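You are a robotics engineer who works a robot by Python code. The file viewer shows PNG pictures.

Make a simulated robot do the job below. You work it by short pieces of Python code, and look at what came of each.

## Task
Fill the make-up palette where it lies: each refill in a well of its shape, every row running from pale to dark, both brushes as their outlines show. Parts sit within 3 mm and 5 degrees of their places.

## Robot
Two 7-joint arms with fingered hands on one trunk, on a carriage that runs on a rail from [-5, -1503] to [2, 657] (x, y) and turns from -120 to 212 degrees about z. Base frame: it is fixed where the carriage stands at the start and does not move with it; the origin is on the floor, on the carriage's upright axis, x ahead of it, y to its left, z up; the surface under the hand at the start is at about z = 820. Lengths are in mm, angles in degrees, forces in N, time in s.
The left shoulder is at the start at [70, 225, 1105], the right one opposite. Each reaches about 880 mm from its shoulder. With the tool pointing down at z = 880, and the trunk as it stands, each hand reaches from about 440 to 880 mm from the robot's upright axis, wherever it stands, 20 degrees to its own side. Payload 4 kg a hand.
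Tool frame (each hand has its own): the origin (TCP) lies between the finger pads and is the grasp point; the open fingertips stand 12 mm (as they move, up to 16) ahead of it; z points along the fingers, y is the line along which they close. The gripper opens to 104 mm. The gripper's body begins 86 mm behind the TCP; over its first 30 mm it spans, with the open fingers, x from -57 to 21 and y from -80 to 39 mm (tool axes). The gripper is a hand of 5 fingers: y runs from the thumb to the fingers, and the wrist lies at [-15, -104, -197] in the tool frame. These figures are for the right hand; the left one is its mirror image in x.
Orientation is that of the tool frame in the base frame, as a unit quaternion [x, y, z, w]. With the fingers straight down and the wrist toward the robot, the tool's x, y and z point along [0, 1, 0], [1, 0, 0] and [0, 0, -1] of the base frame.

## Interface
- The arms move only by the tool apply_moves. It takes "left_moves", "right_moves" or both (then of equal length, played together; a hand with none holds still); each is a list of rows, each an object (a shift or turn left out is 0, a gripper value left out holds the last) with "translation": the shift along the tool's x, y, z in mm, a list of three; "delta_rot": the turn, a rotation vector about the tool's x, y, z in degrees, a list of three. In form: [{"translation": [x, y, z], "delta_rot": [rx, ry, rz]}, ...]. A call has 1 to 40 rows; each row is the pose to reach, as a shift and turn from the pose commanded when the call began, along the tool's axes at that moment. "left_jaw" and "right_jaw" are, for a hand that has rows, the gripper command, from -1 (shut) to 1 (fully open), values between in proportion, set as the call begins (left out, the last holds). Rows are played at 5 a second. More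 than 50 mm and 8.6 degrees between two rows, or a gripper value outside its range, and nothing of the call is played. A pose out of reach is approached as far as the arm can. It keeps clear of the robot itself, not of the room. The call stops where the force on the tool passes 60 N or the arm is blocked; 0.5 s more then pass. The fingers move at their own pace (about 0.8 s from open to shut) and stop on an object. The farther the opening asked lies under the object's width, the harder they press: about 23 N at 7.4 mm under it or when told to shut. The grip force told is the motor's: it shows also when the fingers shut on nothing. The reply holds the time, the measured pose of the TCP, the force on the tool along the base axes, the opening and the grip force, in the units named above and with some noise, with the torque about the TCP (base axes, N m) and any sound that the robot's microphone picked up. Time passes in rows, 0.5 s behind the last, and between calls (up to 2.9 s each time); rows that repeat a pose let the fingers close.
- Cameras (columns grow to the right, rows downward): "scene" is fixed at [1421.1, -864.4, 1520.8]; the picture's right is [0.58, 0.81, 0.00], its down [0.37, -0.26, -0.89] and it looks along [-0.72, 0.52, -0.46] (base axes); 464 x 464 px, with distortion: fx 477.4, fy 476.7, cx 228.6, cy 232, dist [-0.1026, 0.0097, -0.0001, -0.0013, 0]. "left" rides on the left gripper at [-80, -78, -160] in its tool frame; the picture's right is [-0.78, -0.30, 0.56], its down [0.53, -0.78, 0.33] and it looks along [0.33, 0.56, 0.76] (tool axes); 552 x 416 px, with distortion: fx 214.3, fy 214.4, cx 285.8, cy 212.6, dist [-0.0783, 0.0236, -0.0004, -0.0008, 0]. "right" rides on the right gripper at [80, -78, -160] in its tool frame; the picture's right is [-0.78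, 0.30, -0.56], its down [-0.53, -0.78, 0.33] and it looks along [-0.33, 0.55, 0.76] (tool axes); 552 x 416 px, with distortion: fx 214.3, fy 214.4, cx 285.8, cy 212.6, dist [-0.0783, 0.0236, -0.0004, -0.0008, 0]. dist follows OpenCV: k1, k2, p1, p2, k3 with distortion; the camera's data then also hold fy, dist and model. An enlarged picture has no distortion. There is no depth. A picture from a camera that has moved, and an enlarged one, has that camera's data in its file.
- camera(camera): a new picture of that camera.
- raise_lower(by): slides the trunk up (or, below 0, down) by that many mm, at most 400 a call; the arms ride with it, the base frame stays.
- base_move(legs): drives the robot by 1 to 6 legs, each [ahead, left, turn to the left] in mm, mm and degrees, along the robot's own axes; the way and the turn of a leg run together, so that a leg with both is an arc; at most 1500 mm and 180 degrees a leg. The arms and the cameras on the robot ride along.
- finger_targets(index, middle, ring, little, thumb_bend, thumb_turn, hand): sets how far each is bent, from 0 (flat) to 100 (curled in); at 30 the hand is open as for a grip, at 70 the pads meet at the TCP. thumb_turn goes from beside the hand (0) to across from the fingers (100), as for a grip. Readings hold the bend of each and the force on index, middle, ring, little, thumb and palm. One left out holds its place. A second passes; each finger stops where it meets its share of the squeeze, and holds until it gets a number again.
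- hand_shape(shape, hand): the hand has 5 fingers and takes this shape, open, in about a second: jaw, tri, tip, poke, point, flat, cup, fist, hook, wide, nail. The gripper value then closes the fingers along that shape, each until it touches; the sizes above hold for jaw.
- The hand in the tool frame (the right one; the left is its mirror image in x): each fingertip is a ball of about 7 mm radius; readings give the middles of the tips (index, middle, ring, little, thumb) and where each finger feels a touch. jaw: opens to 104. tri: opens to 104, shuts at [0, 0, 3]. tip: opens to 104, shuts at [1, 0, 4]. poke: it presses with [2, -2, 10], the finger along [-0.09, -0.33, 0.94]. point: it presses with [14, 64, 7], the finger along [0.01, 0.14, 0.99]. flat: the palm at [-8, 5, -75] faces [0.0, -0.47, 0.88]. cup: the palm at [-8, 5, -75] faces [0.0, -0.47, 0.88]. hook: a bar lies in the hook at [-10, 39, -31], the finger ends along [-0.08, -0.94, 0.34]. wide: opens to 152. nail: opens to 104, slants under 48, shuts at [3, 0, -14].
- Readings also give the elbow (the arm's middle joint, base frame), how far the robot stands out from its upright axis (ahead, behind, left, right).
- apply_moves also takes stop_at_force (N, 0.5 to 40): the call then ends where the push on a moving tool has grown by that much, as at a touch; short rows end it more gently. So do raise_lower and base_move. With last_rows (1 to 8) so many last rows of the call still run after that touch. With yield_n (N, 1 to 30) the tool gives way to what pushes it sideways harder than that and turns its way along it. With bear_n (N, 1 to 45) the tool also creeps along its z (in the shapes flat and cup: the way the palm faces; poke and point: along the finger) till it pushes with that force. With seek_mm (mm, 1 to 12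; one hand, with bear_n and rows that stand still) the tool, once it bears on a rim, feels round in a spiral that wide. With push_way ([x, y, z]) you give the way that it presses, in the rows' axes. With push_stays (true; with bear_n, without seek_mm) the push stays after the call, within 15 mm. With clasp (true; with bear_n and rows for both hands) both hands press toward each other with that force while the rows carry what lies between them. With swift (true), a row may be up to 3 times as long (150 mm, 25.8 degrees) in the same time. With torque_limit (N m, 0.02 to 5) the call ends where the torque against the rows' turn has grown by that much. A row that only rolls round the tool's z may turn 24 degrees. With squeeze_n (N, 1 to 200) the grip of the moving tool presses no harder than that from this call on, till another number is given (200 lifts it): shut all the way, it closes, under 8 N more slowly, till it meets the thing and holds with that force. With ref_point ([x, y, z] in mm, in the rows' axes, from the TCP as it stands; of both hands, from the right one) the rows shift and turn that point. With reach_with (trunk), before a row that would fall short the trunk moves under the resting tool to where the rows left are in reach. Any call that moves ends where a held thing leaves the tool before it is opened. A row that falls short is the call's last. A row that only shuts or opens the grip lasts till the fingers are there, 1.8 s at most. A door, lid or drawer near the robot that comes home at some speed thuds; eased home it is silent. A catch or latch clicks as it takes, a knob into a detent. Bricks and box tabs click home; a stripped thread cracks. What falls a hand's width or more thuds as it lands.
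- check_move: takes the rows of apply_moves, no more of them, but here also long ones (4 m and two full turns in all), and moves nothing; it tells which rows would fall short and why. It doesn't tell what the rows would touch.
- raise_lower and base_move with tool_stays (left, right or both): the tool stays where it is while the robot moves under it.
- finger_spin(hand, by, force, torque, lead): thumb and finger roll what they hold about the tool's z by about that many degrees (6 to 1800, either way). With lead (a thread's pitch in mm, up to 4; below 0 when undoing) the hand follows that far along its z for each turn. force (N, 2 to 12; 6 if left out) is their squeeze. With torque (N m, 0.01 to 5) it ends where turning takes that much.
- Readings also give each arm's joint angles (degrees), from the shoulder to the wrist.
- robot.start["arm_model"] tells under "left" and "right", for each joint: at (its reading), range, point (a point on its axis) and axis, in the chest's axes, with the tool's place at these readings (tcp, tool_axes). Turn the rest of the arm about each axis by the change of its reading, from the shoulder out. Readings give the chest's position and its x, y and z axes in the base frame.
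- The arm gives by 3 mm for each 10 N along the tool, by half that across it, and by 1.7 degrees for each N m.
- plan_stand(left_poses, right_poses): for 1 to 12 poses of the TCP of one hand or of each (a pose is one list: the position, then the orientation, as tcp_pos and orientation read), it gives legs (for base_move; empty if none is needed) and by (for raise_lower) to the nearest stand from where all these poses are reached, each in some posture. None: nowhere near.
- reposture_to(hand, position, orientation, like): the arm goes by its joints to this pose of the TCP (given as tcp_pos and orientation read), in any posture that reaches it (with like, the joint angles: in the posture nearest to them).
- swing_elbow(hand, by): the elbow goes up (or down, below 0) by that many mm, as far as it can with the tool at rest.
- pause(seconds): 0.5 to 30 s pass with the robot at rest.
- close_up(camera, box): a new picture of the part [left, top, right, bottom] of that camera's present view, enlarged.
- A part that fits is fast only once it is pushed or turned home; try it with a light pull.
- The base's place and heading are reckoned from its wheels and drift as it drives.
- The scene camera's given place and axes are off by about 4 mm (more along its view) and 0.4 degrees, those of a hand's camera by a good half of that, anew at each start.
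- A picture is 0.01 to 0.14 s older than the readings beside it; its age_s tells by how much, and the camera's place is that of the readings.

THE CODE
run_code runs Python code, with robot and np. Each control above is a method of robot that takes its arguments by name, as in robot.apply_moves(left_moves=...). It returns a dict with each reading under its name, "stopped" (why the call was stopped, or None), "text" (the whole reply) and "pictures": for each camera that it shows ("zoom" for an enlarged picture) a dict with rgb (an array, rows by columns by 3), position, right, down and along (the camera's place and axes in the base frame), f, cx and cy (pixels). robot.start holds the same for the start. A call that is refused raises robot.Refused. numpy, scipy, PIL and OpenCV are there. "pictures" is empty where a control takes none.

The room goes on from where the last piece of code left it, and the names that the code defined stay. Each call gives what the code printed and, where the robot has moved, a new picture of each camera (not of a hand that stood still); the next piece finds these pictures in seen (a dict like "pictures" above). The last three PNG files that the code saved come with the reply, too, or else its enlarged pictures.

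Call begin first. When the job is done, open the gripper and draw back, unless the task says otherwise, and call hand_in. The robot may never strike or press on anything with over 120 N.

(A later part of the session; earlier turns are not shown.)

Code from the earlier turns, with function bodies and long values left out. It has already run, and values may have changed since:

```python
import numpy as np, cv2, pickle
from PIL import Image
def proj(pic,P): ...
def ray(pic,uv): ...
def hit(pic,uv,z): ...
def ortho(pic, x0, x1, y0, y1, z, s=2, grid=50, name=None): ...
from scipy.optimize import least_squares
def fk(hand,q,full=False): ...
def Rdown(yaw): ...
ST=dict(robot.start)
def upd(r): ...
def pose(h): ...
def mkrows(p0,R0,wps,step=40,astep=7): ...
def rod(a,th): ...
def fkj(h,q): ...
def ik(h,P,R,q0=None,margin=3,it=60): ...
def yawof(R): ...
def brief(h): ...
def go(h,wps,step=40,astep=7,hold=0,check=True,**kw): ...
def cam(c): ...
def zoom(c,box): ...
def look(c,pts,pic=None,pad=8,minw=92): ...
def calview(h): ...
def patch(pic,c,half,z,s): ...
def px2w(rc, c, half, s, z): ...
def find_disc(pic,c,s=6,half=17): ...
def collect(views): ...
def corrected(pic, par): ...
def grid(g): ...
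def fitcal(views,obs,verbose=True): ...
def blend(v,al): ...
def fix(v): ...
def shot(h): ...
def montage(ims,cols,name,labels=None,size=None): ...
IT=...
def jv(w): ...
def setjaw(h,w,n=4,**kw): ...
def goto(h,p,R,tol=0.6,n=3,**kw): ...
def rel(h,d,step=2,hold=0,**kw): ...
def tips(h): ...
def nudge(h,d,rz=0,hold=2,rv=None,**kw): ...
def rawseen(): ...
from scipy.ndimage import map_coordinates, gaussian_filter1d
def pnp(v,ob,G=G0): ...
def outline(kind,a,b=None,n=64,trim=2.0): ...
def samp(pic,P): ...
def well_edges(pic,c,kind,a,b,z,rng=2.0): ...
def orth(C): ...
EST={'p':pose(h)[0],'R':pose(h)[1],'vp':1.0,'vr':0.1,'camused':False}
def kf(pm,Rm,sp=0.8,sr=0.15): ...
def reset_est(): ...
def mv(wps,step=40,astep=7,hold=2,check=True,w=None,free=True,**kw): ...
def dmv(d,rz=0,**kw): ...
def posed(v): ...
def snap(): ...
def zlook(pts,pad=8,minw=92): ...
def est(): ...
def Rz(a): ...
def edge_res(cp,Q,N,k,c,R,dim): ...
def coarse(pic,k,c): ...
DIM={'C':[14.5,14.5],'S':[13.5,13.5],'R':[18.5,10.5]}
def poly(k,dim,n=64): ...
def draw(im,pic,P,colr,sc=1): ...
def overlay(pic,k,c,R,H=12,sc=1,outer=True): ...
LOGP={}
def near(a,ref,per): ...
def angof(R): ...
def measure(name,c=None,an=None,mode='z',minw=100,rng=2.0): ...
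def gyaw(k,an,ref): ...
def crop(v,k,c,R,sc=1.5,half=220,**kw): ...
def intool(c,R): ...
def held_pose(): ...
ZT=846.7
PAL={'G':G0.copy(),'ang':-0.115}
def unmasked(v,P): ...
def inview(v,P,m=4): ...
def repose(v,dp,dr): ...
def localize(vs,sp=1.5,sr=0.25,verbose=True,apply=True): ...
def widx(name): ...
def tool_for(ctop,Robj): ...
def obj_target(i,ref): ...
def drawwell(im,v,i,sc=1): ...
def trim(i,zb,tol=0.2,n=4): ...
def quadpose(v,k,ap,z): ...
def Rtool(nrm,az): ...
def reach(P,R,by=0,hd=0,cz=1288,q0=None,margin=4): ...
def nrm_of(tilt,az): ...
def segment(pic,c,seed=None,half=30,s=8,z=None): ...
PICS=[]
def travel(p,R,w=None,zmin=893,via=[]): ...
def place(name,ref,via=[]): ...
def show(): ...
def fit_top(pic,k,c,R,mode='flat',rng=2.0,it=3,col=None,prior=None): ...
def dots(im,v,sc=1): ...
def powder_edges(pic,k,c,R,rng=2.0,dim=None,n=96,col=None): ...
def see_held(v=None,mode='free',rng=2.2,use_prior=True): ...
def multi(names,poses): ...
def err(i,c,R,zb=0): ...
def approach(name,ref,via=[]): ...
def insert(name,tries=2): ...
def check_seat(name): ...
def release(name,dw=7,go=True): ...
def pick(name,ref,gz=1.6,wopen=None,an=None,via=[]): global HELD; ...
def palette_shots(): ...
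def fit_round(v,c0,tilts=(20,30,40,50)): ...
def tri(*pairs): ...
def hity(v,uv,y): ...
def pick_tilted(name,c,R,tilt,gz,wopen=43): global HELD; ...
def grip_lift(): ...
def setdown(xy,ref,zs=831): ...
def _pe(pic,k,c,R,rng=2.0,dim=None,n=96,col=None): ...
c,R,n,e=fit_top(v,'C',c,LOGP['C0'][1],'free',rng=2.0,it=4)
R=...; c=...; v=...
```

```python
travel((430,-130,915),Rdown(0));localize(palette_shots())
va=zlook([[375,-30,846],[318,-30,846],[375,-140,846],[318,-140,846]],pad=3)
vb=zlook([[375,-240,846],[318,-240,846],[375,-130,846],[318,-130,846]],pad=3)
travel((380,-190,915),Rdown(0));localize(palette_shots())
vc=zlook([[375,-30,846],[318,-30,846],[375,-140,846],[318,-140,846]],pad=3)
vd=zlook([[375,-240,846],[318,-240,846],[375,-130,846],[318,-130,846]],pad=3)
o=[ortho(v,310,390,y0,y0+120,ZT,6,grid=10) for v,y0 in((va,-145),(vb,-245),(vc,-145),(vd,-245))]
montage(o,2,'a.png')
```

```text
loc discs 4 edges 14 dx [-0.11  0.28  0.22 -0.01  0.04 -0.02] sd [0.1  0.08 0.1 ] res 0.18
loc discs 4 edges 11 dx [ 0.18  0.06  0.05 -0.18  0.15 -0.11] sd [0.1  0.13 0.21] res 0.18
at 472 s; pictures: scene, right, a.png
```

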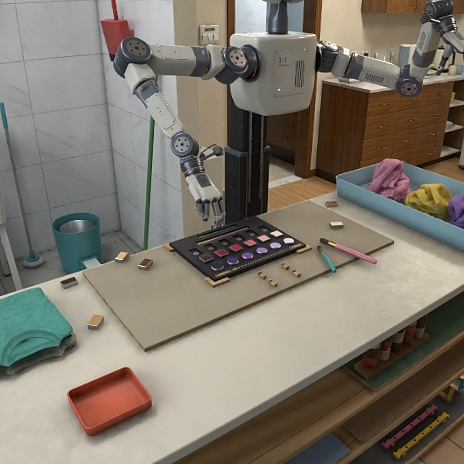

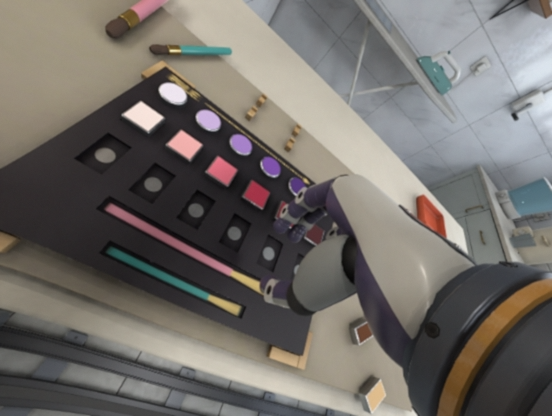

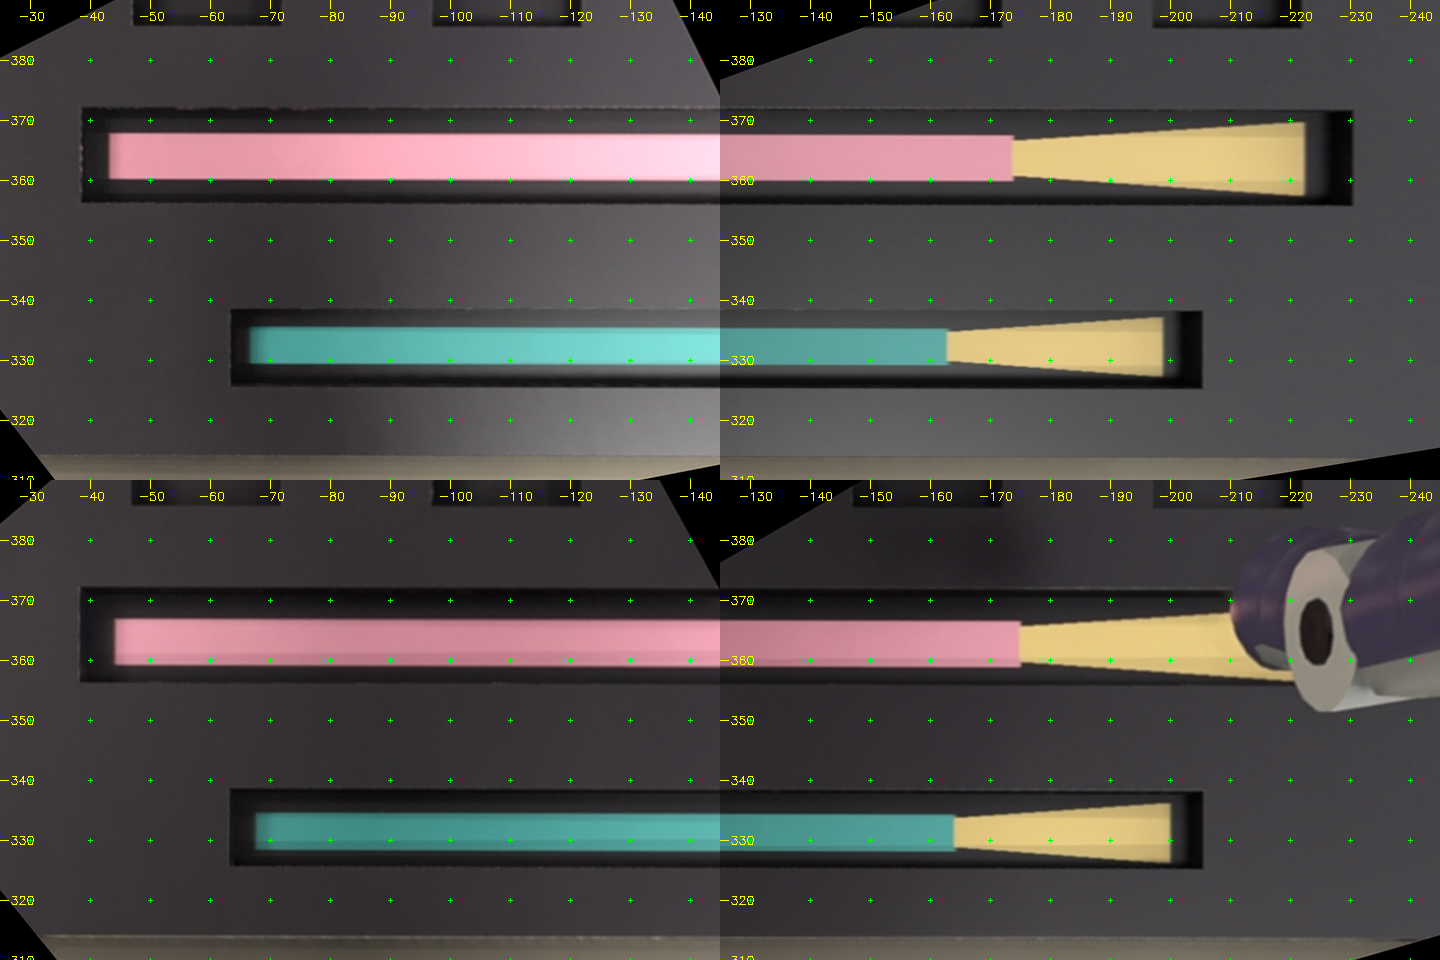

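```python
travel((650,-30,935),Rdown(0),via=[((450,-150,935),Rdown(0))]);est()
PB=[[545,95,838],[740,122,838]];TB=[[570,52,838],[702,-10,838]]
B1=[zlook(PB,pad=14),zlook(TB,pad=14)]
travel((660,-20,935),Rdown(50));est()
B2=[zlook(PB,pad=14),zlook(TB,pad=14)]
o=[ortho(B1[0],530,760,70,150,838,4,grid=10),ortho(B2[0],530,760,70,150,838,4,grid=10),ortho(B1[1],530,760,-25,70,836.5,4,grid=10),ortho(B2[1],530,760,-25,70,836.5,4,grid=10)]
montage(o,4,'a.png')
a=look('scene',PB+TB,pad=8);Image.fromarray(cv2.resize(a['rgb'],None,fx=2,fy=2,interpolation=cv2.INTER_CUBIC)).save('b.png')
```

```text
EST [648.5 -29.1 935.2] yaw 0.4 tilt [0.002 0.005] sd 0.71 open 39.5 ff [0.1, 0.1, 0.1, 0.0, 0.1, 0.0] F [0.64, -0.36, -0.01] q [ 53.  54. -62.  84.  51. -52.  33.]
EST [661.2 -20.1 936.2] yaw 49.8 tilt [0.001 0.006] sd 0.66 open 39.5 ff [0.1, 0.1, 0.0, 0.1, 0.1, 0.0] F [-0.28, -0.22, 0.51] q [ 58.  47. -59.  60.  97. -58. -50.]
at 476 s; pictures: scene, right, a.png, b.png
```

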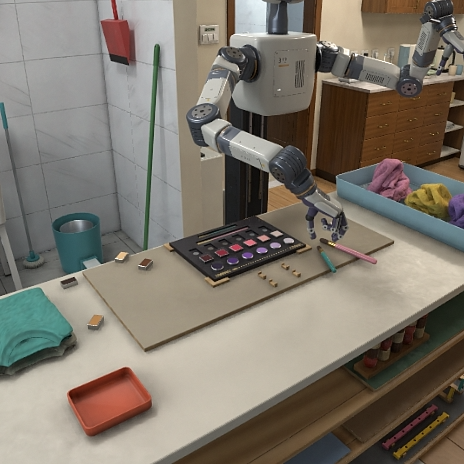

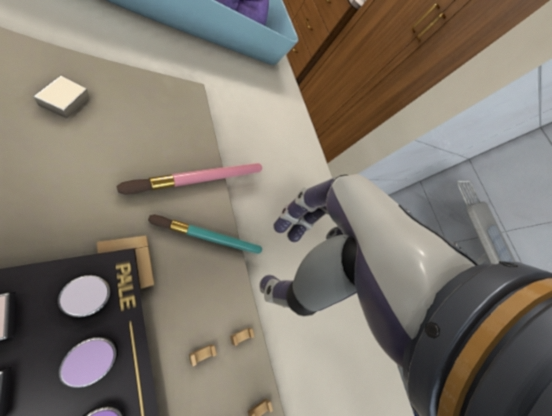

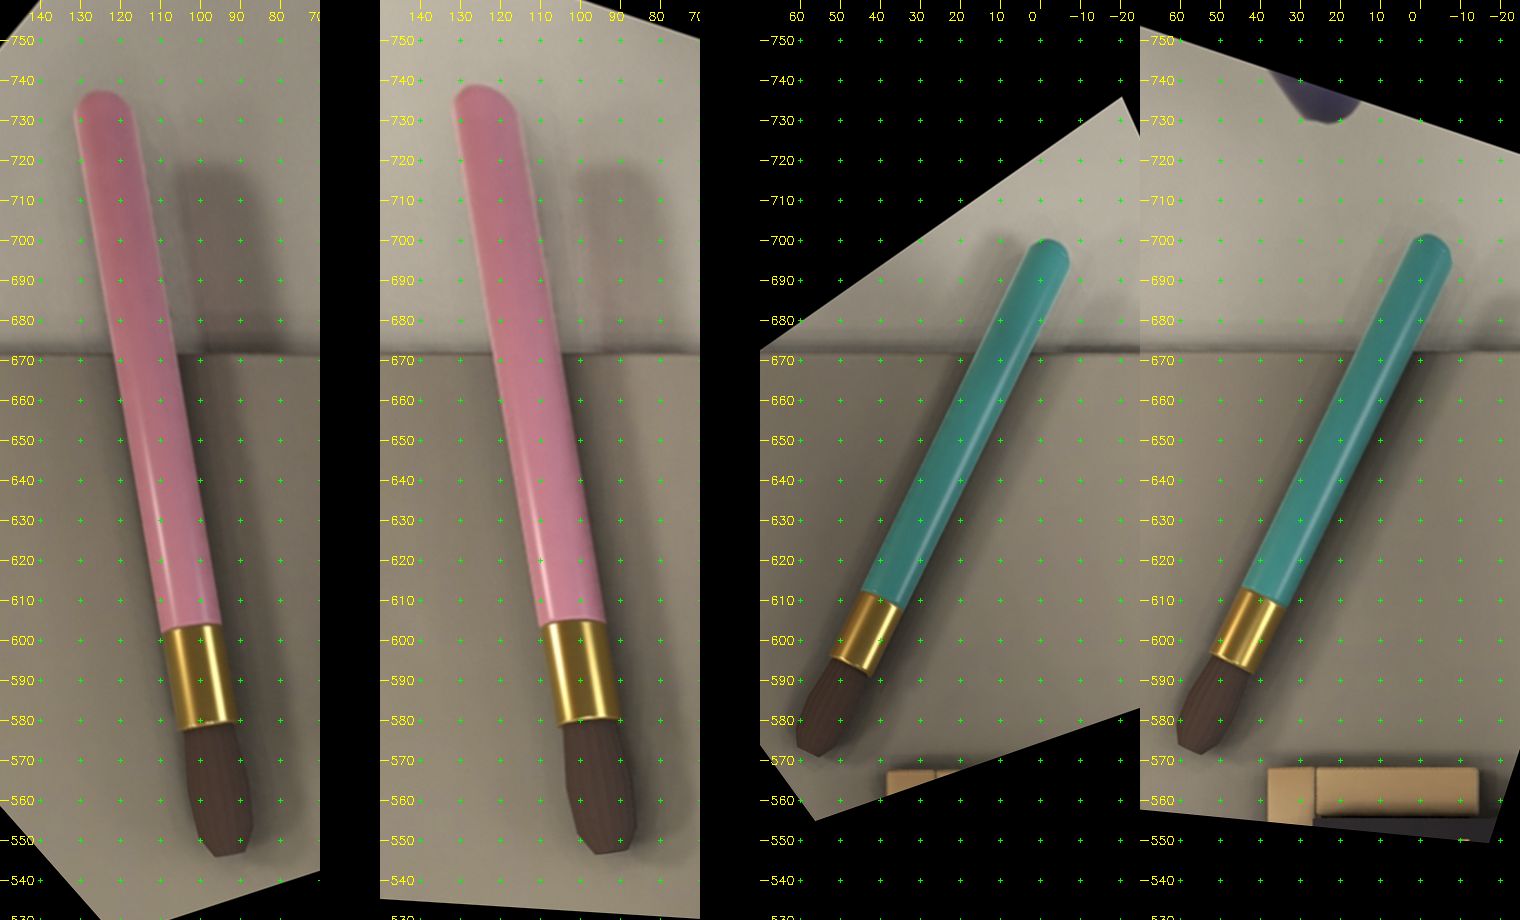

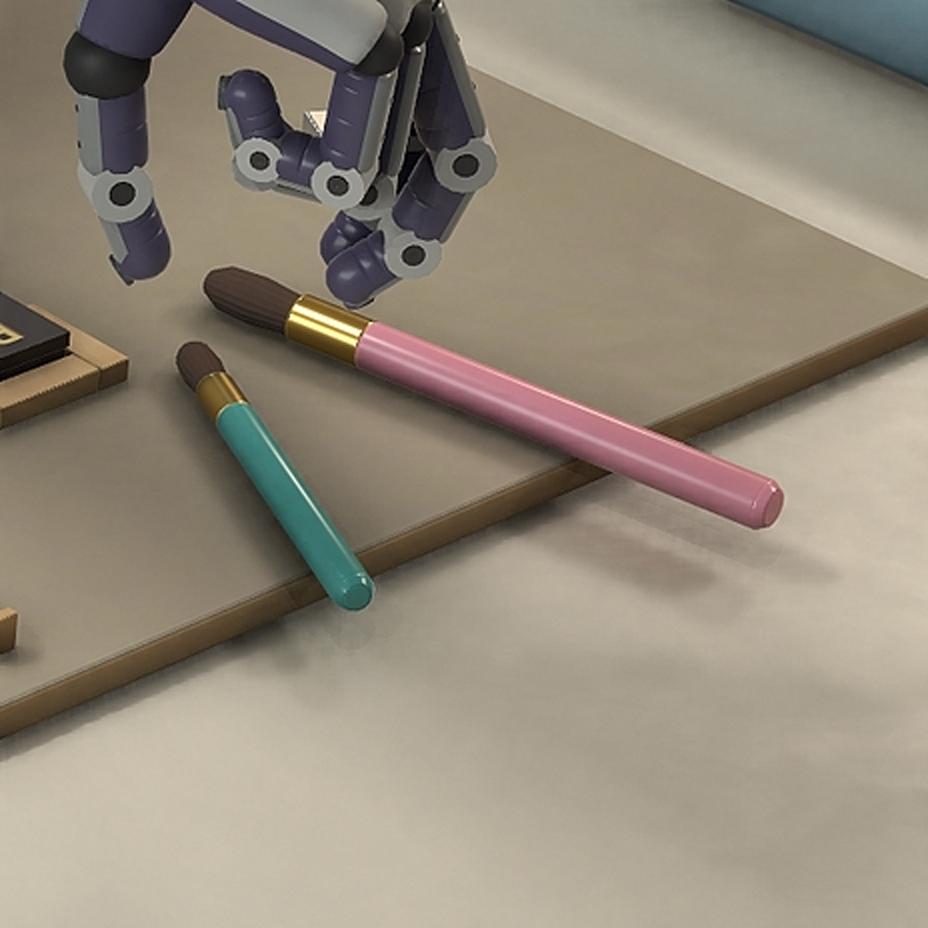

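```python
BR={'P':dict(r=7.5,L=190,Lh=133,slot=np.array([364.0,-134.5]),sl=192,sw=15.7),'T':dict(r=6.0,L=140,Lh=98,slot=np.array([332.0,-134.4]),sl=142,sw=12.8)}
def chroma_sig(g,b):
    g=g/np.maximum(30,g.sum(-1,keepdims=True)/3)*100
    return (g[...,0]-2*g[...,1]+g[...,2])/2+(g[...,0]-g[...,1])*0.3 if b=='P' else (g[...,1]+g[...,2])/2-g[...,0]
def brush_edges(v,b,E,u,srange,rng=2.5,r=None,sides=(1,-1)):
    r=r or BR[b]['r'];cp=v['position'];out=[]
    t=np.arange(-rng,rng+.01,0.05)
    for s in np.linspace(*srange,40):
        A=E+u*s;d=A-cp;d-=u*(d@u);d/=np.linalg.norm(d);n=np.cross(u,d)
        for sg in sides:
            Q=A+(n*sg)[None]*(r+t)[:,None];g=samp(v,Q)
            if np.isnan(g).any(): continue
            c=chroma_sig(g,b);m=-gaussian_filter1d(c,4,order=1,mode='nearest')/0.05;j=m.argmax()
            if 3<j<len(t)-4 and c[:8].mean()-c[-8:].mean()>10: out.append(Q[j])
    return np.array(out).reshape(-1,3)
def line_res(cp,Q,E,u,r):
    d=Q-cp;n=np.cross(d,u);n/=np.linalg.norm(n,axis=1,keepdims=True)
    return np.abs(n@(E-cp))-r
def brush_end(v,b,E,u,rng=5,plane=None):
    """shift of the handle's end along -u"""
    cp=v['position'];d=E-cp;d-=u*(d@u);d/=np.linalg.norm(d);n=np.cross(u,d)
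    t=np.arange(-rng,rng,0.05);o=[]
    for w in (-1.5,-0.75,0,0.75,1.5):
        g=samp(v,E+n*w-u*t[:,None]);c=chroma_sig(np.nan_to_num(g),b);m=-gaussian_filter1d(c,4,order=1,mode='nearest');o.append(t[m.argmax()])
    dv=(E-cp)/np.linalg.norm(E-cp);ta=abs(dv@u)/np.sqrt(1-(dv@u)**2)
    rr=BR[b]['r']*0.38;fl=BR[b]['r']-rr
    return np.median(o)-(fl*ta+rr*(np.sqrt(1+ta*ta)-1)),ta
def fit_brush(vs,b,E,u,srange,zprior=None,freer=False,rng=2.5,sides=(1,-1),tiltw=0.02):
    E=np.array(E,float);u=np.array(u,float);u/=np.linalg.norm(u);r=BR[b]['r']
    for it in range(3):
        Qs=[brush_edges(v,b,E,u,srange,rng if it==0 else 1.5,r,sides) for v in vs]
        n1=np.cross([0,0,1],u);n1/=np.linalg.norm(n1);n2=np.cross(u,n1);E0,u0=E,u
        def un(x):
            uu=u0+n1*x[2]/100+n2*x[3]/100;return E0+n1*x[0]+n2*x[1],uu/np.linalg.norm(uu)
        def res(x):
            EE,uu=un(x);o=[line_res(v['position'],Q,EE,uu,x[4]) for v,Q in zip(vs,Qs) if len(Q)]
            pr=[(x[4]-BR[b]['r'])*(0.001 if freer else 30)]
            if zprior is not None:
                s_,z_,w_,uz=zprior;pr+=[((EE+uu*s_)[2]-z_)*w_,(uu[2]-uz)*100*tiltw]
            return np.concatenate(o+[pr])
        s=least_squares(res,[0,0,0,0,r],loss='soft_l1',f_scale=0.1);E,u=un(s.x);r=s.x[4]
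    return E,u,r,sum(map(len,Qs)),np.median(abs(s.fun))
BP={}
for b,j,E,T_ in (('P',0,[734.5,124.3,838.5],[546.5,92.5,838.5]),('T',1,[698,-3.5,837],[572,56,837])):
    u=np.array(T_,float)-E
    E,u,r,n,e=fit_brush([B1[j],B2[j]],b,E,u,(8,BR[b]['Lh']-8),zprior=(60,E[2],1,0),freer=True,tiltw=1)
    sh=[brush_end(v,b,E,u) for v in (B1[j],B2[j])];E=E-u*np.mean([s[0] for s in sh])
    print(b,E.round(2),u.round(4),'r %.2f'%r,n,'%.3f'%e,np.round(sh,2),'tip',(E+u*BR[b]['L']).round(1),'az %.1f'%np.degrees(np.arctan2(u[1],u[0])))
    BP[b]=(E,u)
for b,(E,u) in BP.items():
    c=E+u*BR[b]['L']/2;y0=np.degrees(np.arctan2(u[1],u[0]))+90;y0=near(y0,-90,360)
    q=np.array(ST['right_joint angles'])
    for p,y in [((*c[:2],900),0),((*c[:2],900),y0/2),((*c[:2],900),y0),((*c[:2],843),y0),((*c[:2],900),y0),((560,-50,910),y0/2),((480,-134,910),0),((*BR[b]['slot'],910),0),((*BR[b]['slot'],859),0)]:
        q,e=reach(p,Rdown(y),320,0,1288,q0=q);print(b,np.round(p),round(y),q.round(),round(e,1))
```

```text
P [735.02 125.45 834.52] [-0.9846 -0.1741  0.0173] r 7.83 160 0.328 [[0.84 0.68]
 [0.59 0.74]] tip [547.9  92.4 837.8] az -170.0
T [698.06  -3.99 835.6 ] [-0.8968  0.4425  0.0015] r 6.08 160 0.138 [[-0.37  0.53]
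 [ 0.9   0.44]] tip [572.5  58.  835.8] az 153.7
P [641. 109. 900.] 0 [ 53.  40. -68.  88.  34. -60.  52.] 0.2
P [641. 109. 900.] -40 [ 52.  29. -64.  82.  20. -88.  86.] 0.0
P [641. 109. 900.] -80 [  54.   15.  -57.   63.   16. -108.  112.] 0.1
P [641. 109. 843.] -80 [  52.   12.  -59.   55.   14. -100.  114.] 0.1
P [641. 109. 900.] -80 [  54.   15.  -57.   63.   16. -108.  112.] 0.1
P [560 -50 910] -40 [ 40.  56. -56. 102.  26. -80.  83.] 0.0
P [ 480 -134  910] 0 [ 32.  85. -60. 106.  51. -32.  41.] 0.1
P [ 364. -134.  910.] 0 [ 28. 101. -74. 121.  18. -21.  76.] 0.0
P [ 364. -134.  859.] 0 [ 31.  95. -82. 115.   5. -21.  86.] 0.1
T [635.  27. 900.] 0 [ 52.  49. -67.  87.  41. -53.  44.] 0.0
T [635.  27. 900.] -58 [ 51.  33. -61.  80.  21. -93.  95.] 0.0
T [635.  27. 900.] -116 [  63.   16.  -64.   43.   34. -111.  136.] 0.0
T [635.  27. 843.] -116 [  61.   10.  -65.   30.   33. -101.  135.] 0.0
T [635.  27. 900.] -116 [  63.   16.  -64.   43.   35. -111.  136.] 0.2
T [560 -50 910] -58 [ 54.  54. -72.  98.  31. -89. 104.] 0.0
T [ 480 -134  910] 0 [ 49.  85. -79. 106.  50. -31.  43.] 0.0
T [ 332. -134.  910.] 0 [ 47. 105. -94. 125.  15. -20.  75.] 0.0
T [ 332. -134.  859.] 0 [  54.   98. -108.  119.   -2.  -21.   89.] 0.0
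at 476 s; pictures: none, as the robot has not moved
```

```python
def drawbrush(v,b,E,u,sc=1,Q=None):
    im=cv2.resize(v['rgb'],None,fx=sc,fy=sc,interpolation=cv2.INTER_CUBIC);r=BR[b]['r'];L=BR[b]['L']
    d=E-v['position'];d-=u*(d@u);d/=np.linalg.norm(d);n=np.cross(u,d)
    for sg in(1,-1): draw(im,v,np.array([E+u*s+n*r*sg for s in np.linspace(0,L,20)]),(0,255,0),sc)
    t=np.linspace(0,2*np.pi,40)
    for s,rr in((0,r*0.62),(BR[b]['Lh'],r),(L,r*0.6)): draw(im,v,E+u*s+rr*(np.cos(t)[:,None]*n+np.sin(t)[:,None]*d),(255,255,0),sc)
    return im
for b,j,z in (('P',0,838.5),('T',1,837)):
    for v in (B1[j],B2[j]):
        E,u=BP[b];E=np.r_[E[:2],z];u=np.r_[u[:2],0]
        E,u,r,n,e=fit_brush([v],b,E,u,(8,BR[b]['Lh']-8),zprior=(60,z,30,0),freer=True,tiltw=30,rng=3.5)
        sh=brush_end(v,b,E,u);E=E-u*sh[0];print(b,E.round(2),u.round(4),'r %.2f'%r,n,'%.3f'%e)
    BP[b]=(E,u)
b='P';E,u=BP[b];c=E+u*95;y0=near(np.degrees(np.arctan2(u[1],u[0]))+90,-90,360)
mv([((*c[:2],915),Rdown(0))],w=32);mv([((*c[:2],872),Rdown(y0))]);est()
def brush_view(b,E,u,s1=None): return zlook([E-u*4,E+u*(s1 or BR[b]['L']/2)],pad=14)
v=brush_view(b,E,u)
for fr in (True,False):
    E2,u2,r,n,e=fit_brush([v],b,E,u,(6,75),zprior=(60,838.5,30,0),freer=fr,tiltw=30,rng=3.5)
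    sh=brush_end(v,b,E2,u2);E2=E2-u2*sh[0];print(b,E2.round(2),u2.round(4),'r %.2f'%r,n,'%.3f'%e,sh)
Image.fromarray(drawbrush(v,b,E2,u2,2)).save('a.png')
```

```text
P [733.01 124.3  838.5 ] [-0.9855 -0.1698  0.    ] r 7.82 80 0.303
P [733.87 123.25 838.5 ] [-0.9862 -0.1658  0.    ] r 7.60 80 0.352
T [696.87  -3.29 837.  ] [-0.8977  0.4406  0.    ] r 6.08 80 0.101
T [697.77  -4.44 837.  ] [-0.8961  0.4438  0.    ] r 6.03 80 0.100
EST [639.6 106.6 870.4] yaw -80.4 tilt [0.003 0.002] sd 0.73 open 32.2 ff [0.0, 0.0, 0.0, 0.0, 0.0, 0.0] F [-0.37, -0.18, -0.35] q [  52.   14.  -58.   61.   15. -104.  113.]
P [733.87 124.26 838.5 ] [-0.9853 -0.171   0.    ] r 7.55 80 0.145 (np.float64(0.1695996383899241), np.float64(0.07985542694210535))
P [733.82 124.29 838.5 ] [-0.9851 -0.1718  0.    ] r 7.50 80 0.108 (np.float64(0.12111102123789924), np.float64(0.07954549049711006))
at 482 s; pictures: scene, right, a.png
```

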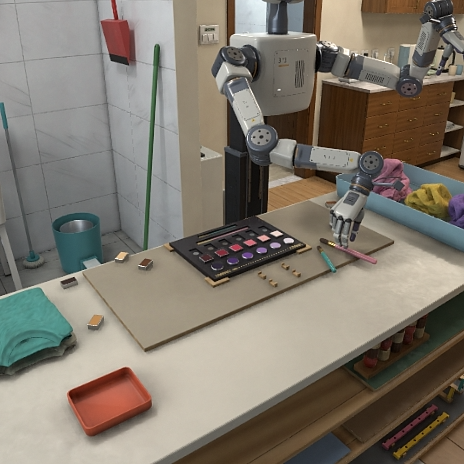

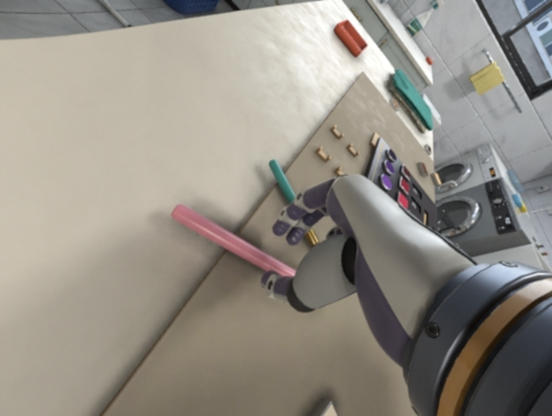

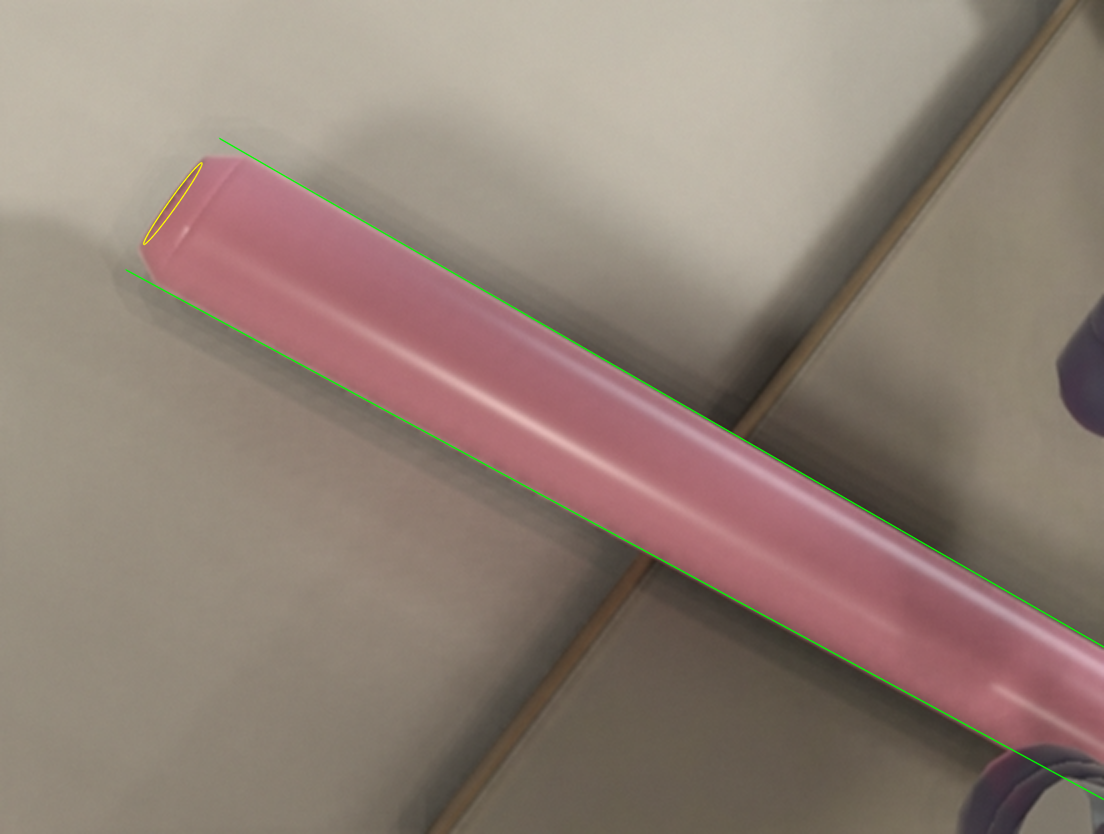

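```python
def brush_grasp(b,E,u,z):
    c=E+u*BR[b]['L']/2;y0=near(np.degrees(np.arctan2(u[1],u[0]))+90,-90,360);Rg=Rdown(y0)
    mv([(np.r_[c[:2],851]+Rg@[0,0.7,0],Rg)],step=6,w=BR[b]['r']*2+12);est()
    r=dmv([0,0,-11],step=0.8,hold=0,stop_at_force=2.5);est()
    v=brush_view(b,E,u)
    E2,u2,r_,n,e=fit_brush([v],b,E,u,(6,BR[b]['L']/2-22),zprior=(60,z,30,0),tiltw=30,rng=3)
    sh=brush_end(v,b,E2,u2);E2=E2-u2*sh[0];print('before',(EST['R'].T@(E2+u2*BR[b]['L']/2-EST['p'])).round(2),(EST['R'].T@u2).round(3),n,'%.3f'%e)
    r=mv([(EST['p']-[0,0,0.3],None)],hold=7,check=False,right_jaw=-1,squeeze_n=5);est();print(r['right_fingertips'],r.get('right_touch'))
    HB.update(b=b,E=EST['R'].T@(E2-EST['p']),u=EST['R'].T@u2)
    return E2,u2
HB={}
def hb_pose(): return EST['p']+EST['R']@HB['E'],EST['R']@HB['u']
def see_brush(tiltw=0.3,zw=3,rng=3,sides=(1,-1),end=True):
    b=HB['b'];E,u=hb_pose();v=brush_view(b,E,u);E,u=hb_pose();L=BR[b]['L']
    E,u,r_,n,e=fit_brush([v],b,E,u,(6,L/2-22),zprior=(L/2,(E+u*L/2)[2],zw,u[2]),tiltw=tiltw,rng=rng,sides=sides)
    if end: sh=brush_end(v,b,E,u,rng=3);E=E-u*sh[0]
    HB['E']=EST['R'].T@(E-EST['p']);HB['u']=EST['R'].T@u
    print(' brush mid in tool',(HB['E']+HB['u']*L/2).round(2),'u',HB['u'].round(3),n,'%.3f'%e,'end',E.round(2))
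    return v,E,u
E,u=brush_grasp('P',E2,u2,838.5)
v,E,u=see_brush(tiltw=30)
dmv([0,0,10],step=3);est()
v,E,u=see_brush(tiltw=30)
a=look('scene',[E,E+u*190],pad=10)
montage([drawbrush(v,b,E,u),a['rgb']],2,'a.png')
```

```text
EST [640.3 107.5 850.7] yaw -80.1 tilt [0.001 0.   ] sd 0.48 open 25.8 ff [0.0, 0.1, 0.0, 0.0, 0.0, 0.0] F [-0.4, -0.15, -0.6] q [  51.   13.  -58.   58.   14. -101.  114.]
STOPPED stopped in row 12 (right hand): the force on the tool changed by as much as was asked; the commanded pose now 
EST [640.7 106.9 843.6] yaw -80.2 tilt [0.003 0.002] sd 0.80 open 26.5 ff [0.0, 0.1, 0.1, 0.1, 0.2, 0.0] F [-0.4, -0.15, -0.6] q [  51.   13.  -58.   57.   14. -100.  114.]
before [-0.52 -1.    5.62] [-1.    -0.001 -0.003] 80 0.153
EST [641.4 107.3 843.8] yaw -80.2 tilt [0.002 0.002] sd 0.62 open 11.4 ff [2.0, 2.3, 0.0, 0.0, 4.5, 0.0] F [0.28, 0.38, 0.1] q [  51.   13.  -58.   57.   14. -100.  114.]
[[7.8, 11.3, 3.9], [-7.8, 11.2, 4.2], [-25.0, -5.1, -63.7], [-37.4, -5.8, -69.1], [-0.9, -14.5, 3.1]] [[9.4, 5.7, 5.2], [-8.3, 6.0, 5.2], None, None, [0.4, -9.3, 4.2]]
 brush mid in tool [-0.69 -2.25  5.33] u [-1.    -0.007 -0.003] 80 0.151 end [734.1  124.9  838.49]
EST [641.2 107.5 853.3] yaw -80.2 tilt [0.003 0.002] sd 0.50 open 11.4 ff [2.1, 2.1, 0.1, 0.0, 4.4, 0.0] F [0.36, -0.01, -0.29] q [  51.   13.  -58.   58.   14. -102.  114.]
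 brush mid in tool [-0.67 -2.26  5.34] u [-1.    -0.015 -0.003] 80 0.156 end [734.08 124.56 848.36]
at 490 s; pictures: scene, right, a.png
```

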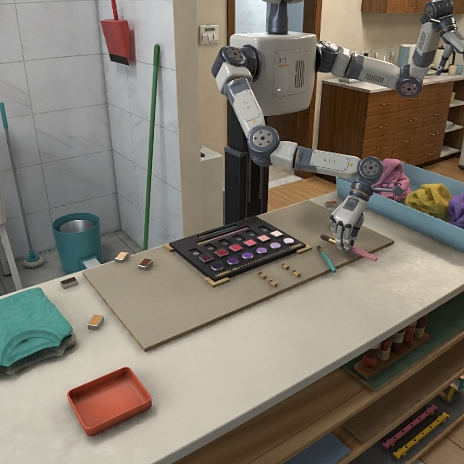

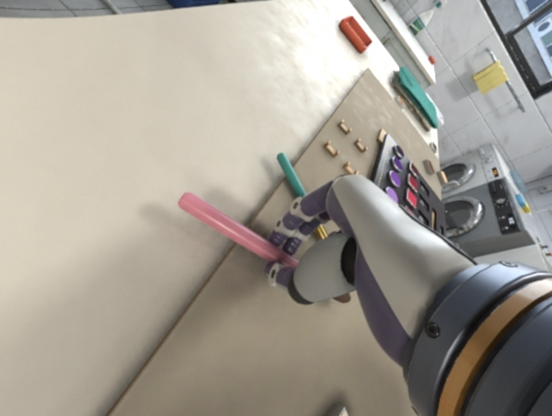

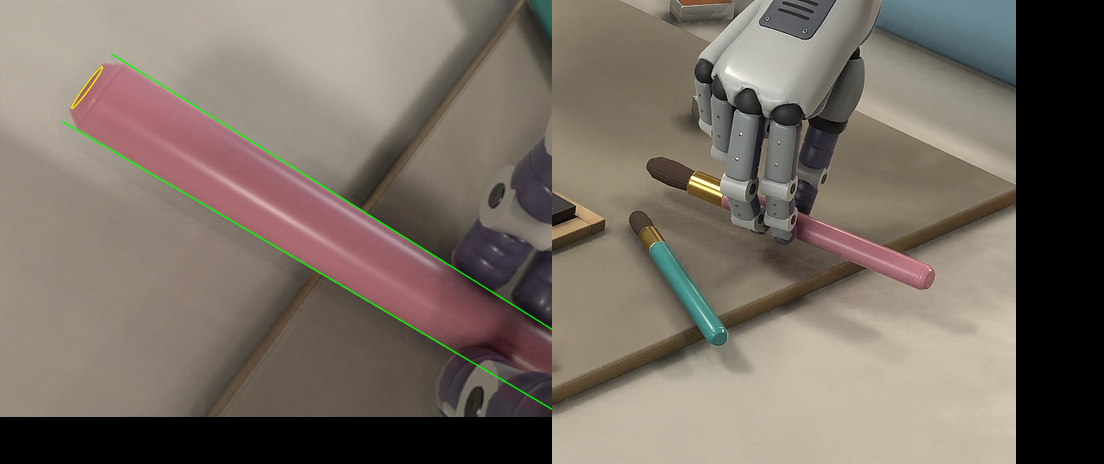

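```python
def drawslot(im,v,b,sc=1):
    draw(im,v,np.r_[BR[b]['slot'],ZT]+poly('R',[BR[b]['sw']/2,BR[b]['sl']/2])@Rz(PAL['ang'])[:,:2].T,(255,0,255),sc)
def brush_err(b,E,u,zb):
    mid=E+u*BR[b]['L']/2
    e=mid-np.r_[BR[b]['slot'],ZT+BR[b]['r']+zb];da=near(np.degrees(np.arctan2(u[1],u[0]))+90-PAL['ang'],0,360)
    return e,da
def brush_over(b):
    y0=yawof(EST['R'])
    dmv([0,0,45],step=10,hold=0)
    mv([((560,-50,910),Rdown(y0/2)),((470,-134,905),Rdown(0))],step=25,astep=5,hold=0)
    mv([((*BR[b]['slot'],885),Rdown(0))],step=25);est()
    localize(palette_shots())
    v,E,u=see_brush(tiltw=30);print(brush_err(b,E,u,0))
    im=drawbrush(v,b,E,u,2);drawslot(im,v,b,2);Image.fromarray(im).save('a.png')
    a=look('scene',[E,E+u*BR[b]['L'],E-[0,0,40]],pad=8);Image.fromarray(a['rgb']).save('b.png')
    return E,u
E,u=brush_over('P')
```

```text
EST [ 365.4 -134.2  885.5] yaw -0.0 tilt [0.001 0.003] sd 0.61 open 11.1 ff [2.5, 1.8, 0.1, 0.1, 4.3, 0.1] F [-0.47, 0.1, -0.13] q [ 24.  98. -74. 119.   9. -21.  84.]
loc discs 2 edges 9 dx [-0.06  0.01  0.64 -0.07  0.11 -0.1 ] sd [0.12 0.14 0.28] res 0.31
 brush mid in tool [-0.18 -1.54  5.33] u [-1.    -0.019 -0.003] 49 0.047 end [365.78 -38.72 881.06]
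(array([-0.18702026,  0.79997298, 26.95839481]), np.float64(-1.0687426686918116))
at 497 s; pictures: scene, right, a.png, b.png
```

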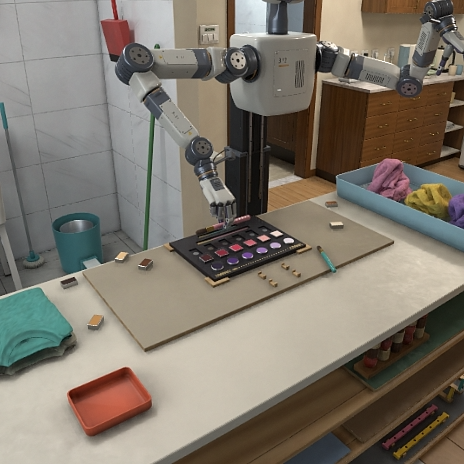

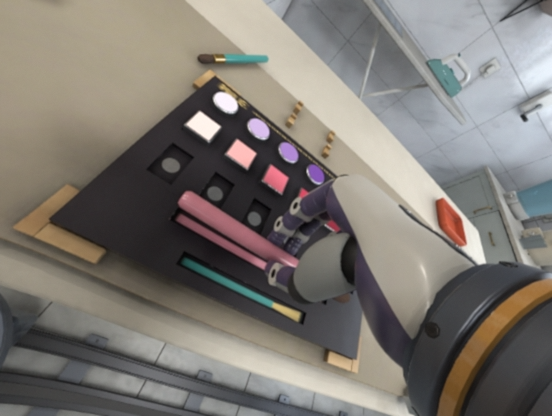

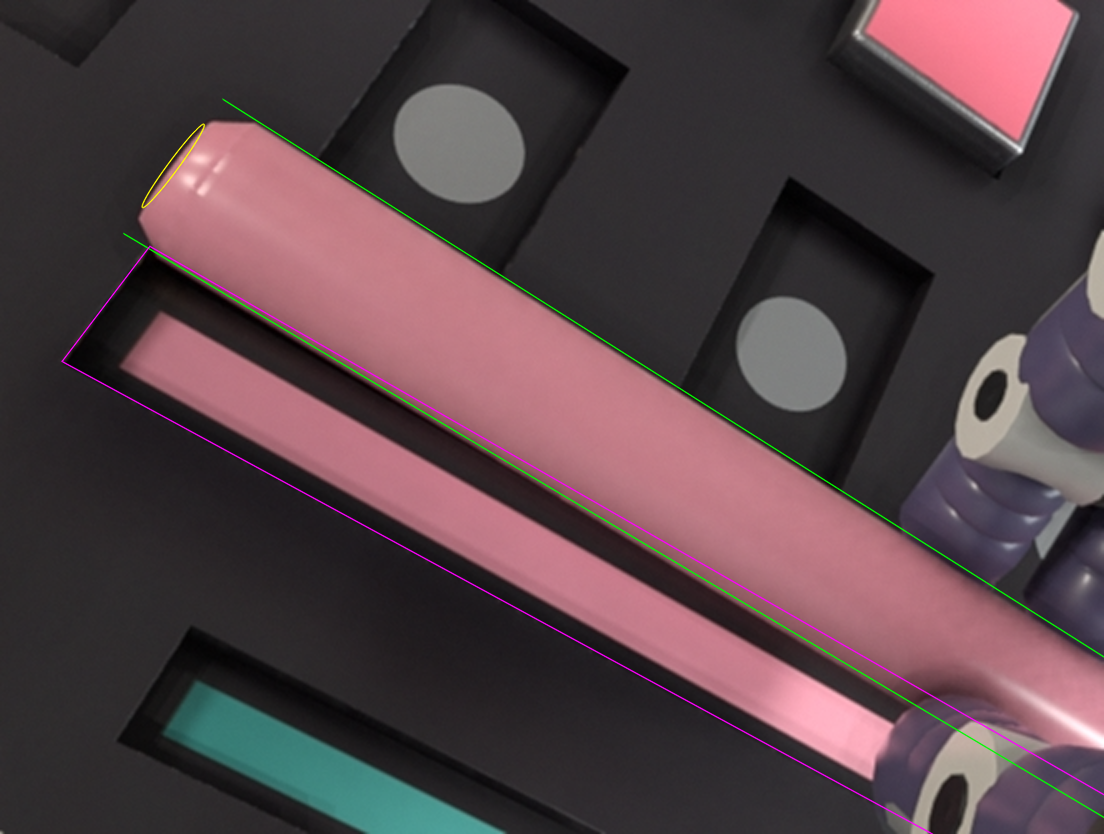

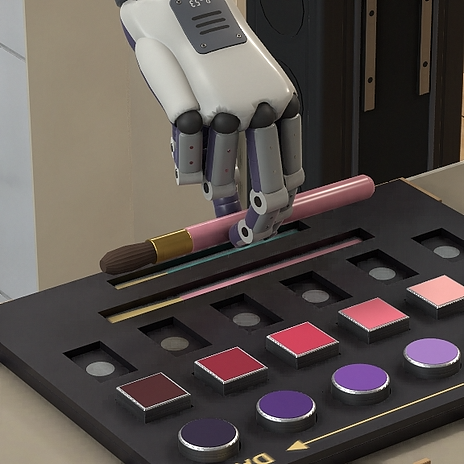

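```python
def chroma_sig(g,b):
    g=g/np.maximum(90,g.sum(-1,keepdims=True)/3)*100
    return (g[...,0]-2*g[...,1]+g[...,2])/2+(g[...,0]-g[...,1])*0.3 if b=='P' else (g[...,1]+g[...,2])/2-g[...,0]
def brush_trim(b,zb,sides=(1,-1)):
    E,u=hb_pose();e,da=brush_err(b,E,u,zb)
    r=dmv(-e,rz=-da,step=5,stop_at_force=4)
    localize(palette_shots())
    v,E,u=see_brush(tiltw=30,rng=2,sides=sides);print(brush_err(b,E,u,0))
    im=drawbrush(v,b,E,u,1.5);drawslot(im,v,b,1.5)
    a=look('scene',[E+u*BR[b]['L']*0.85],minw=50);a2=look('scene',[E+u*15],minw=50)
    Image.fromarray(im).save('a.png');montage([a['rgb'],a2['rgb']],2,'b.png')
v,E,u=see_brush(tiltw=30);print(brush_err(b,E,u,0))
HB['E'][1]-=0.3
brush_trim('P',2.5)
```

```text
brush mid in tool [-0.38 -2.05  5.31] u [-1.    -0.023 -0.003] 80 0.042 end [365.6  -38.93 881.08]
(array([-0.6928037 ,  0.59647163, 26.97577466]), np.float64(-1.2654928179034641))
loc discs 2 edges 7 dx [-0.66 -0.99 -0.7  -0.25 -0.15  0.17] sd [0.18 0.15 0.34] res 0.40
 brush mid in tool [-0.65 -2.12  5.29] u [-1.    -0.008 -0.003] 80 0.045 end [361.94 -40.83 855.17]
(array([-0.32287218, -1.30966059,  1.52238763]), np.float64(1.1607416085469708))
at 498 s; pictures: scene, right, a.png, b.png
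```

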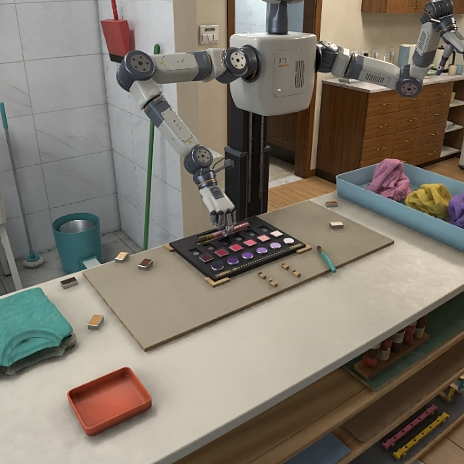

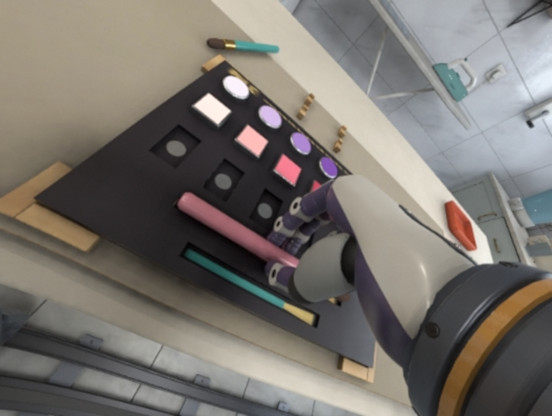

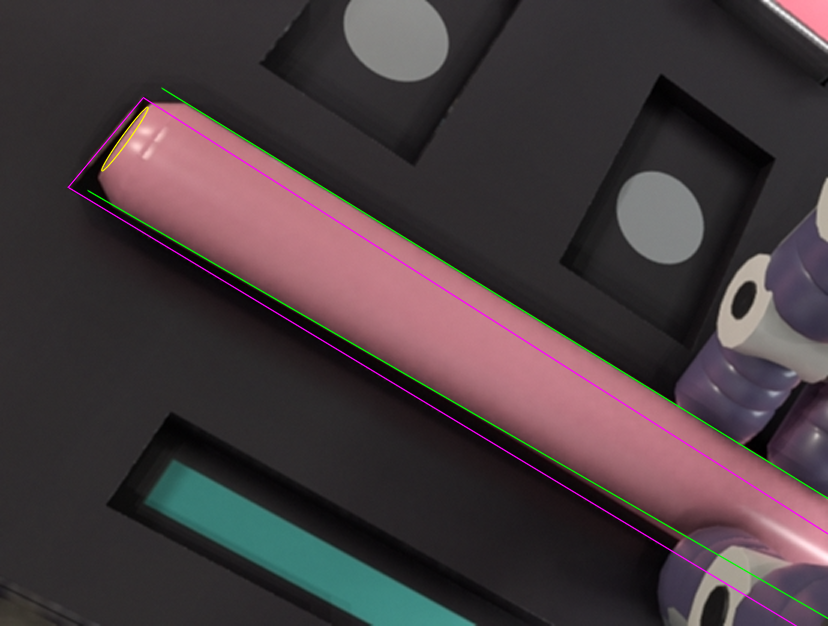

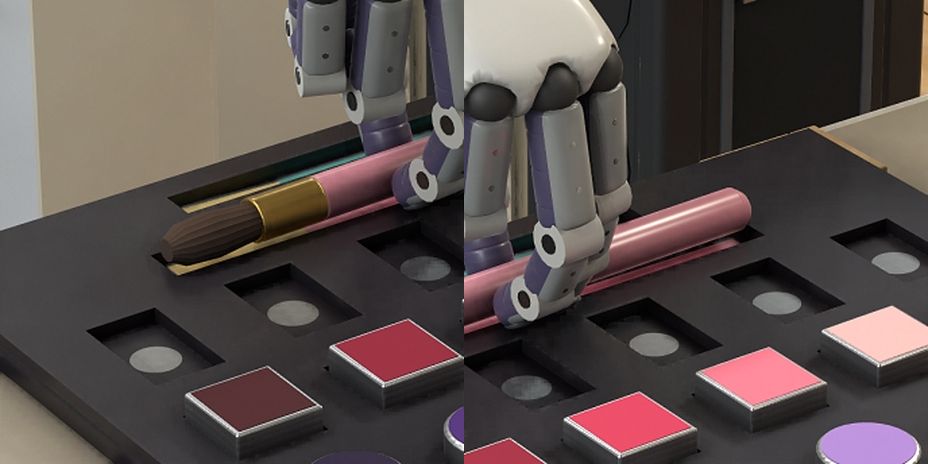

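```python
dmv([0.3,1.1,0],rz=-0.7)
r=dmv([0,0,-6],step=0.7,hold=0,stop_at_force=2.5);upd(robot.pause(seconds=0.5));est()
localize(palette_shots())
v,E,u=see_brush(tiltw=30,rng=2);print(brush_err(b,E,u,0))
im=drawbrush(v,b,E,u,1);drawslot(im,v,b,1)
v2=zlook([E+u*185],minw=92);im2=drawbrush(v2,b,E,u,1);drawslot(im2,v2,b,1)
a=look('scene',[E+u*BR[b]['L']*0.85],minw=50);a2=look('scene',[E+u*15],minw=50)
montage([im,im2,a['rgb'],a2['rgb']],2,'a.png')
```

```text
STOPPED stopped in row 5 (right hand): the force on the tool changed by as much as was asked; the commanded pose now l
EST [ 367.2 -134.5  858.8] yaw 0.9 tilt [ 0.006 -0.002] sd 0.80 open 11.0 ff [2.4, 2.7, 0.0, 0.0, 4.5, 0.1] F [0.08, -0.46, 0.02] q [ 25.  95. -77. 116.   2. -20.  89.]
loc discs 2 edges 7 dx [-1.15  0.26  1.   -0.14  0.03 -0.11] sd [0.14 0.12 0.29] res 0.26
 brush mid in tool [-0.58 -2.49  5.27] u [-1.    -0.01  -0.003] 80 0.103 end [363.3  -39.42 854.26]
(array([-0.45827367,  0.08171751,  0.73200421]), np.float64(0.2612086918447858))
at 501 s; pictures: scene, a.png
```

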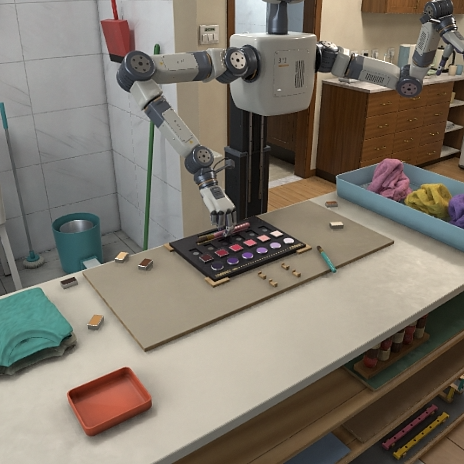

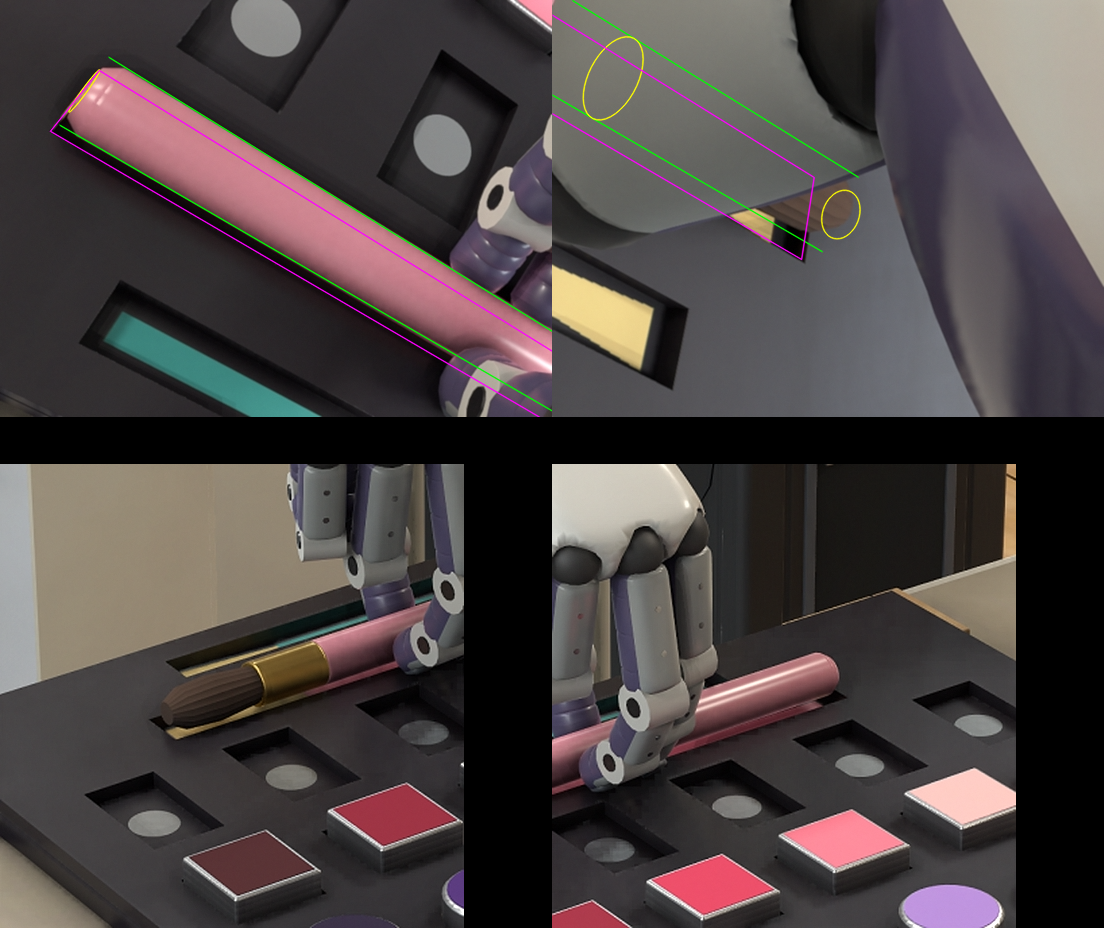

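```python
def brush_release(b):
    mv([(EST['p']+[0,0,0.3],None)],hold=4,check=False,w=BR[b]['r']*2+8)
    dmv([0,0,25],step=6,hold=0)
    mv([((430,-150,915),Rdown(0))],step=25)
    localize(palette_shots())
    va=zlook([[375,-30,850],[318,-30,850],[375,-140,850],[318,-140,850]],pad=3)
    vb=zlook([[375,-240,850],[318,-240,850],[375,-130,850],[318,-130,850]],pad=3)
    zc=841.7+BR[b]['r']
    montage([ortho(v,310,390,y0,y0+120,zc,6,grid=10) for v,y0 in((va,-145),(vb,-245))],2,'a.png')
    a=look('scene',[[350,-200,850]],minw=50);a2=look('scene',[[350,-70,850]],minw=50)
    montage([a['rgb'],a2['rgb']],2,'b.png')
brush_release('P')
```

```text
loc discs 4 edges 15 dx [ 0.22 -0.13 -1.02  0.09  0.05  0.01] sd [0.09 0.08 0.1 ] res 0.18
at 505 s; pictures: scene, right, a.png, b.png
```

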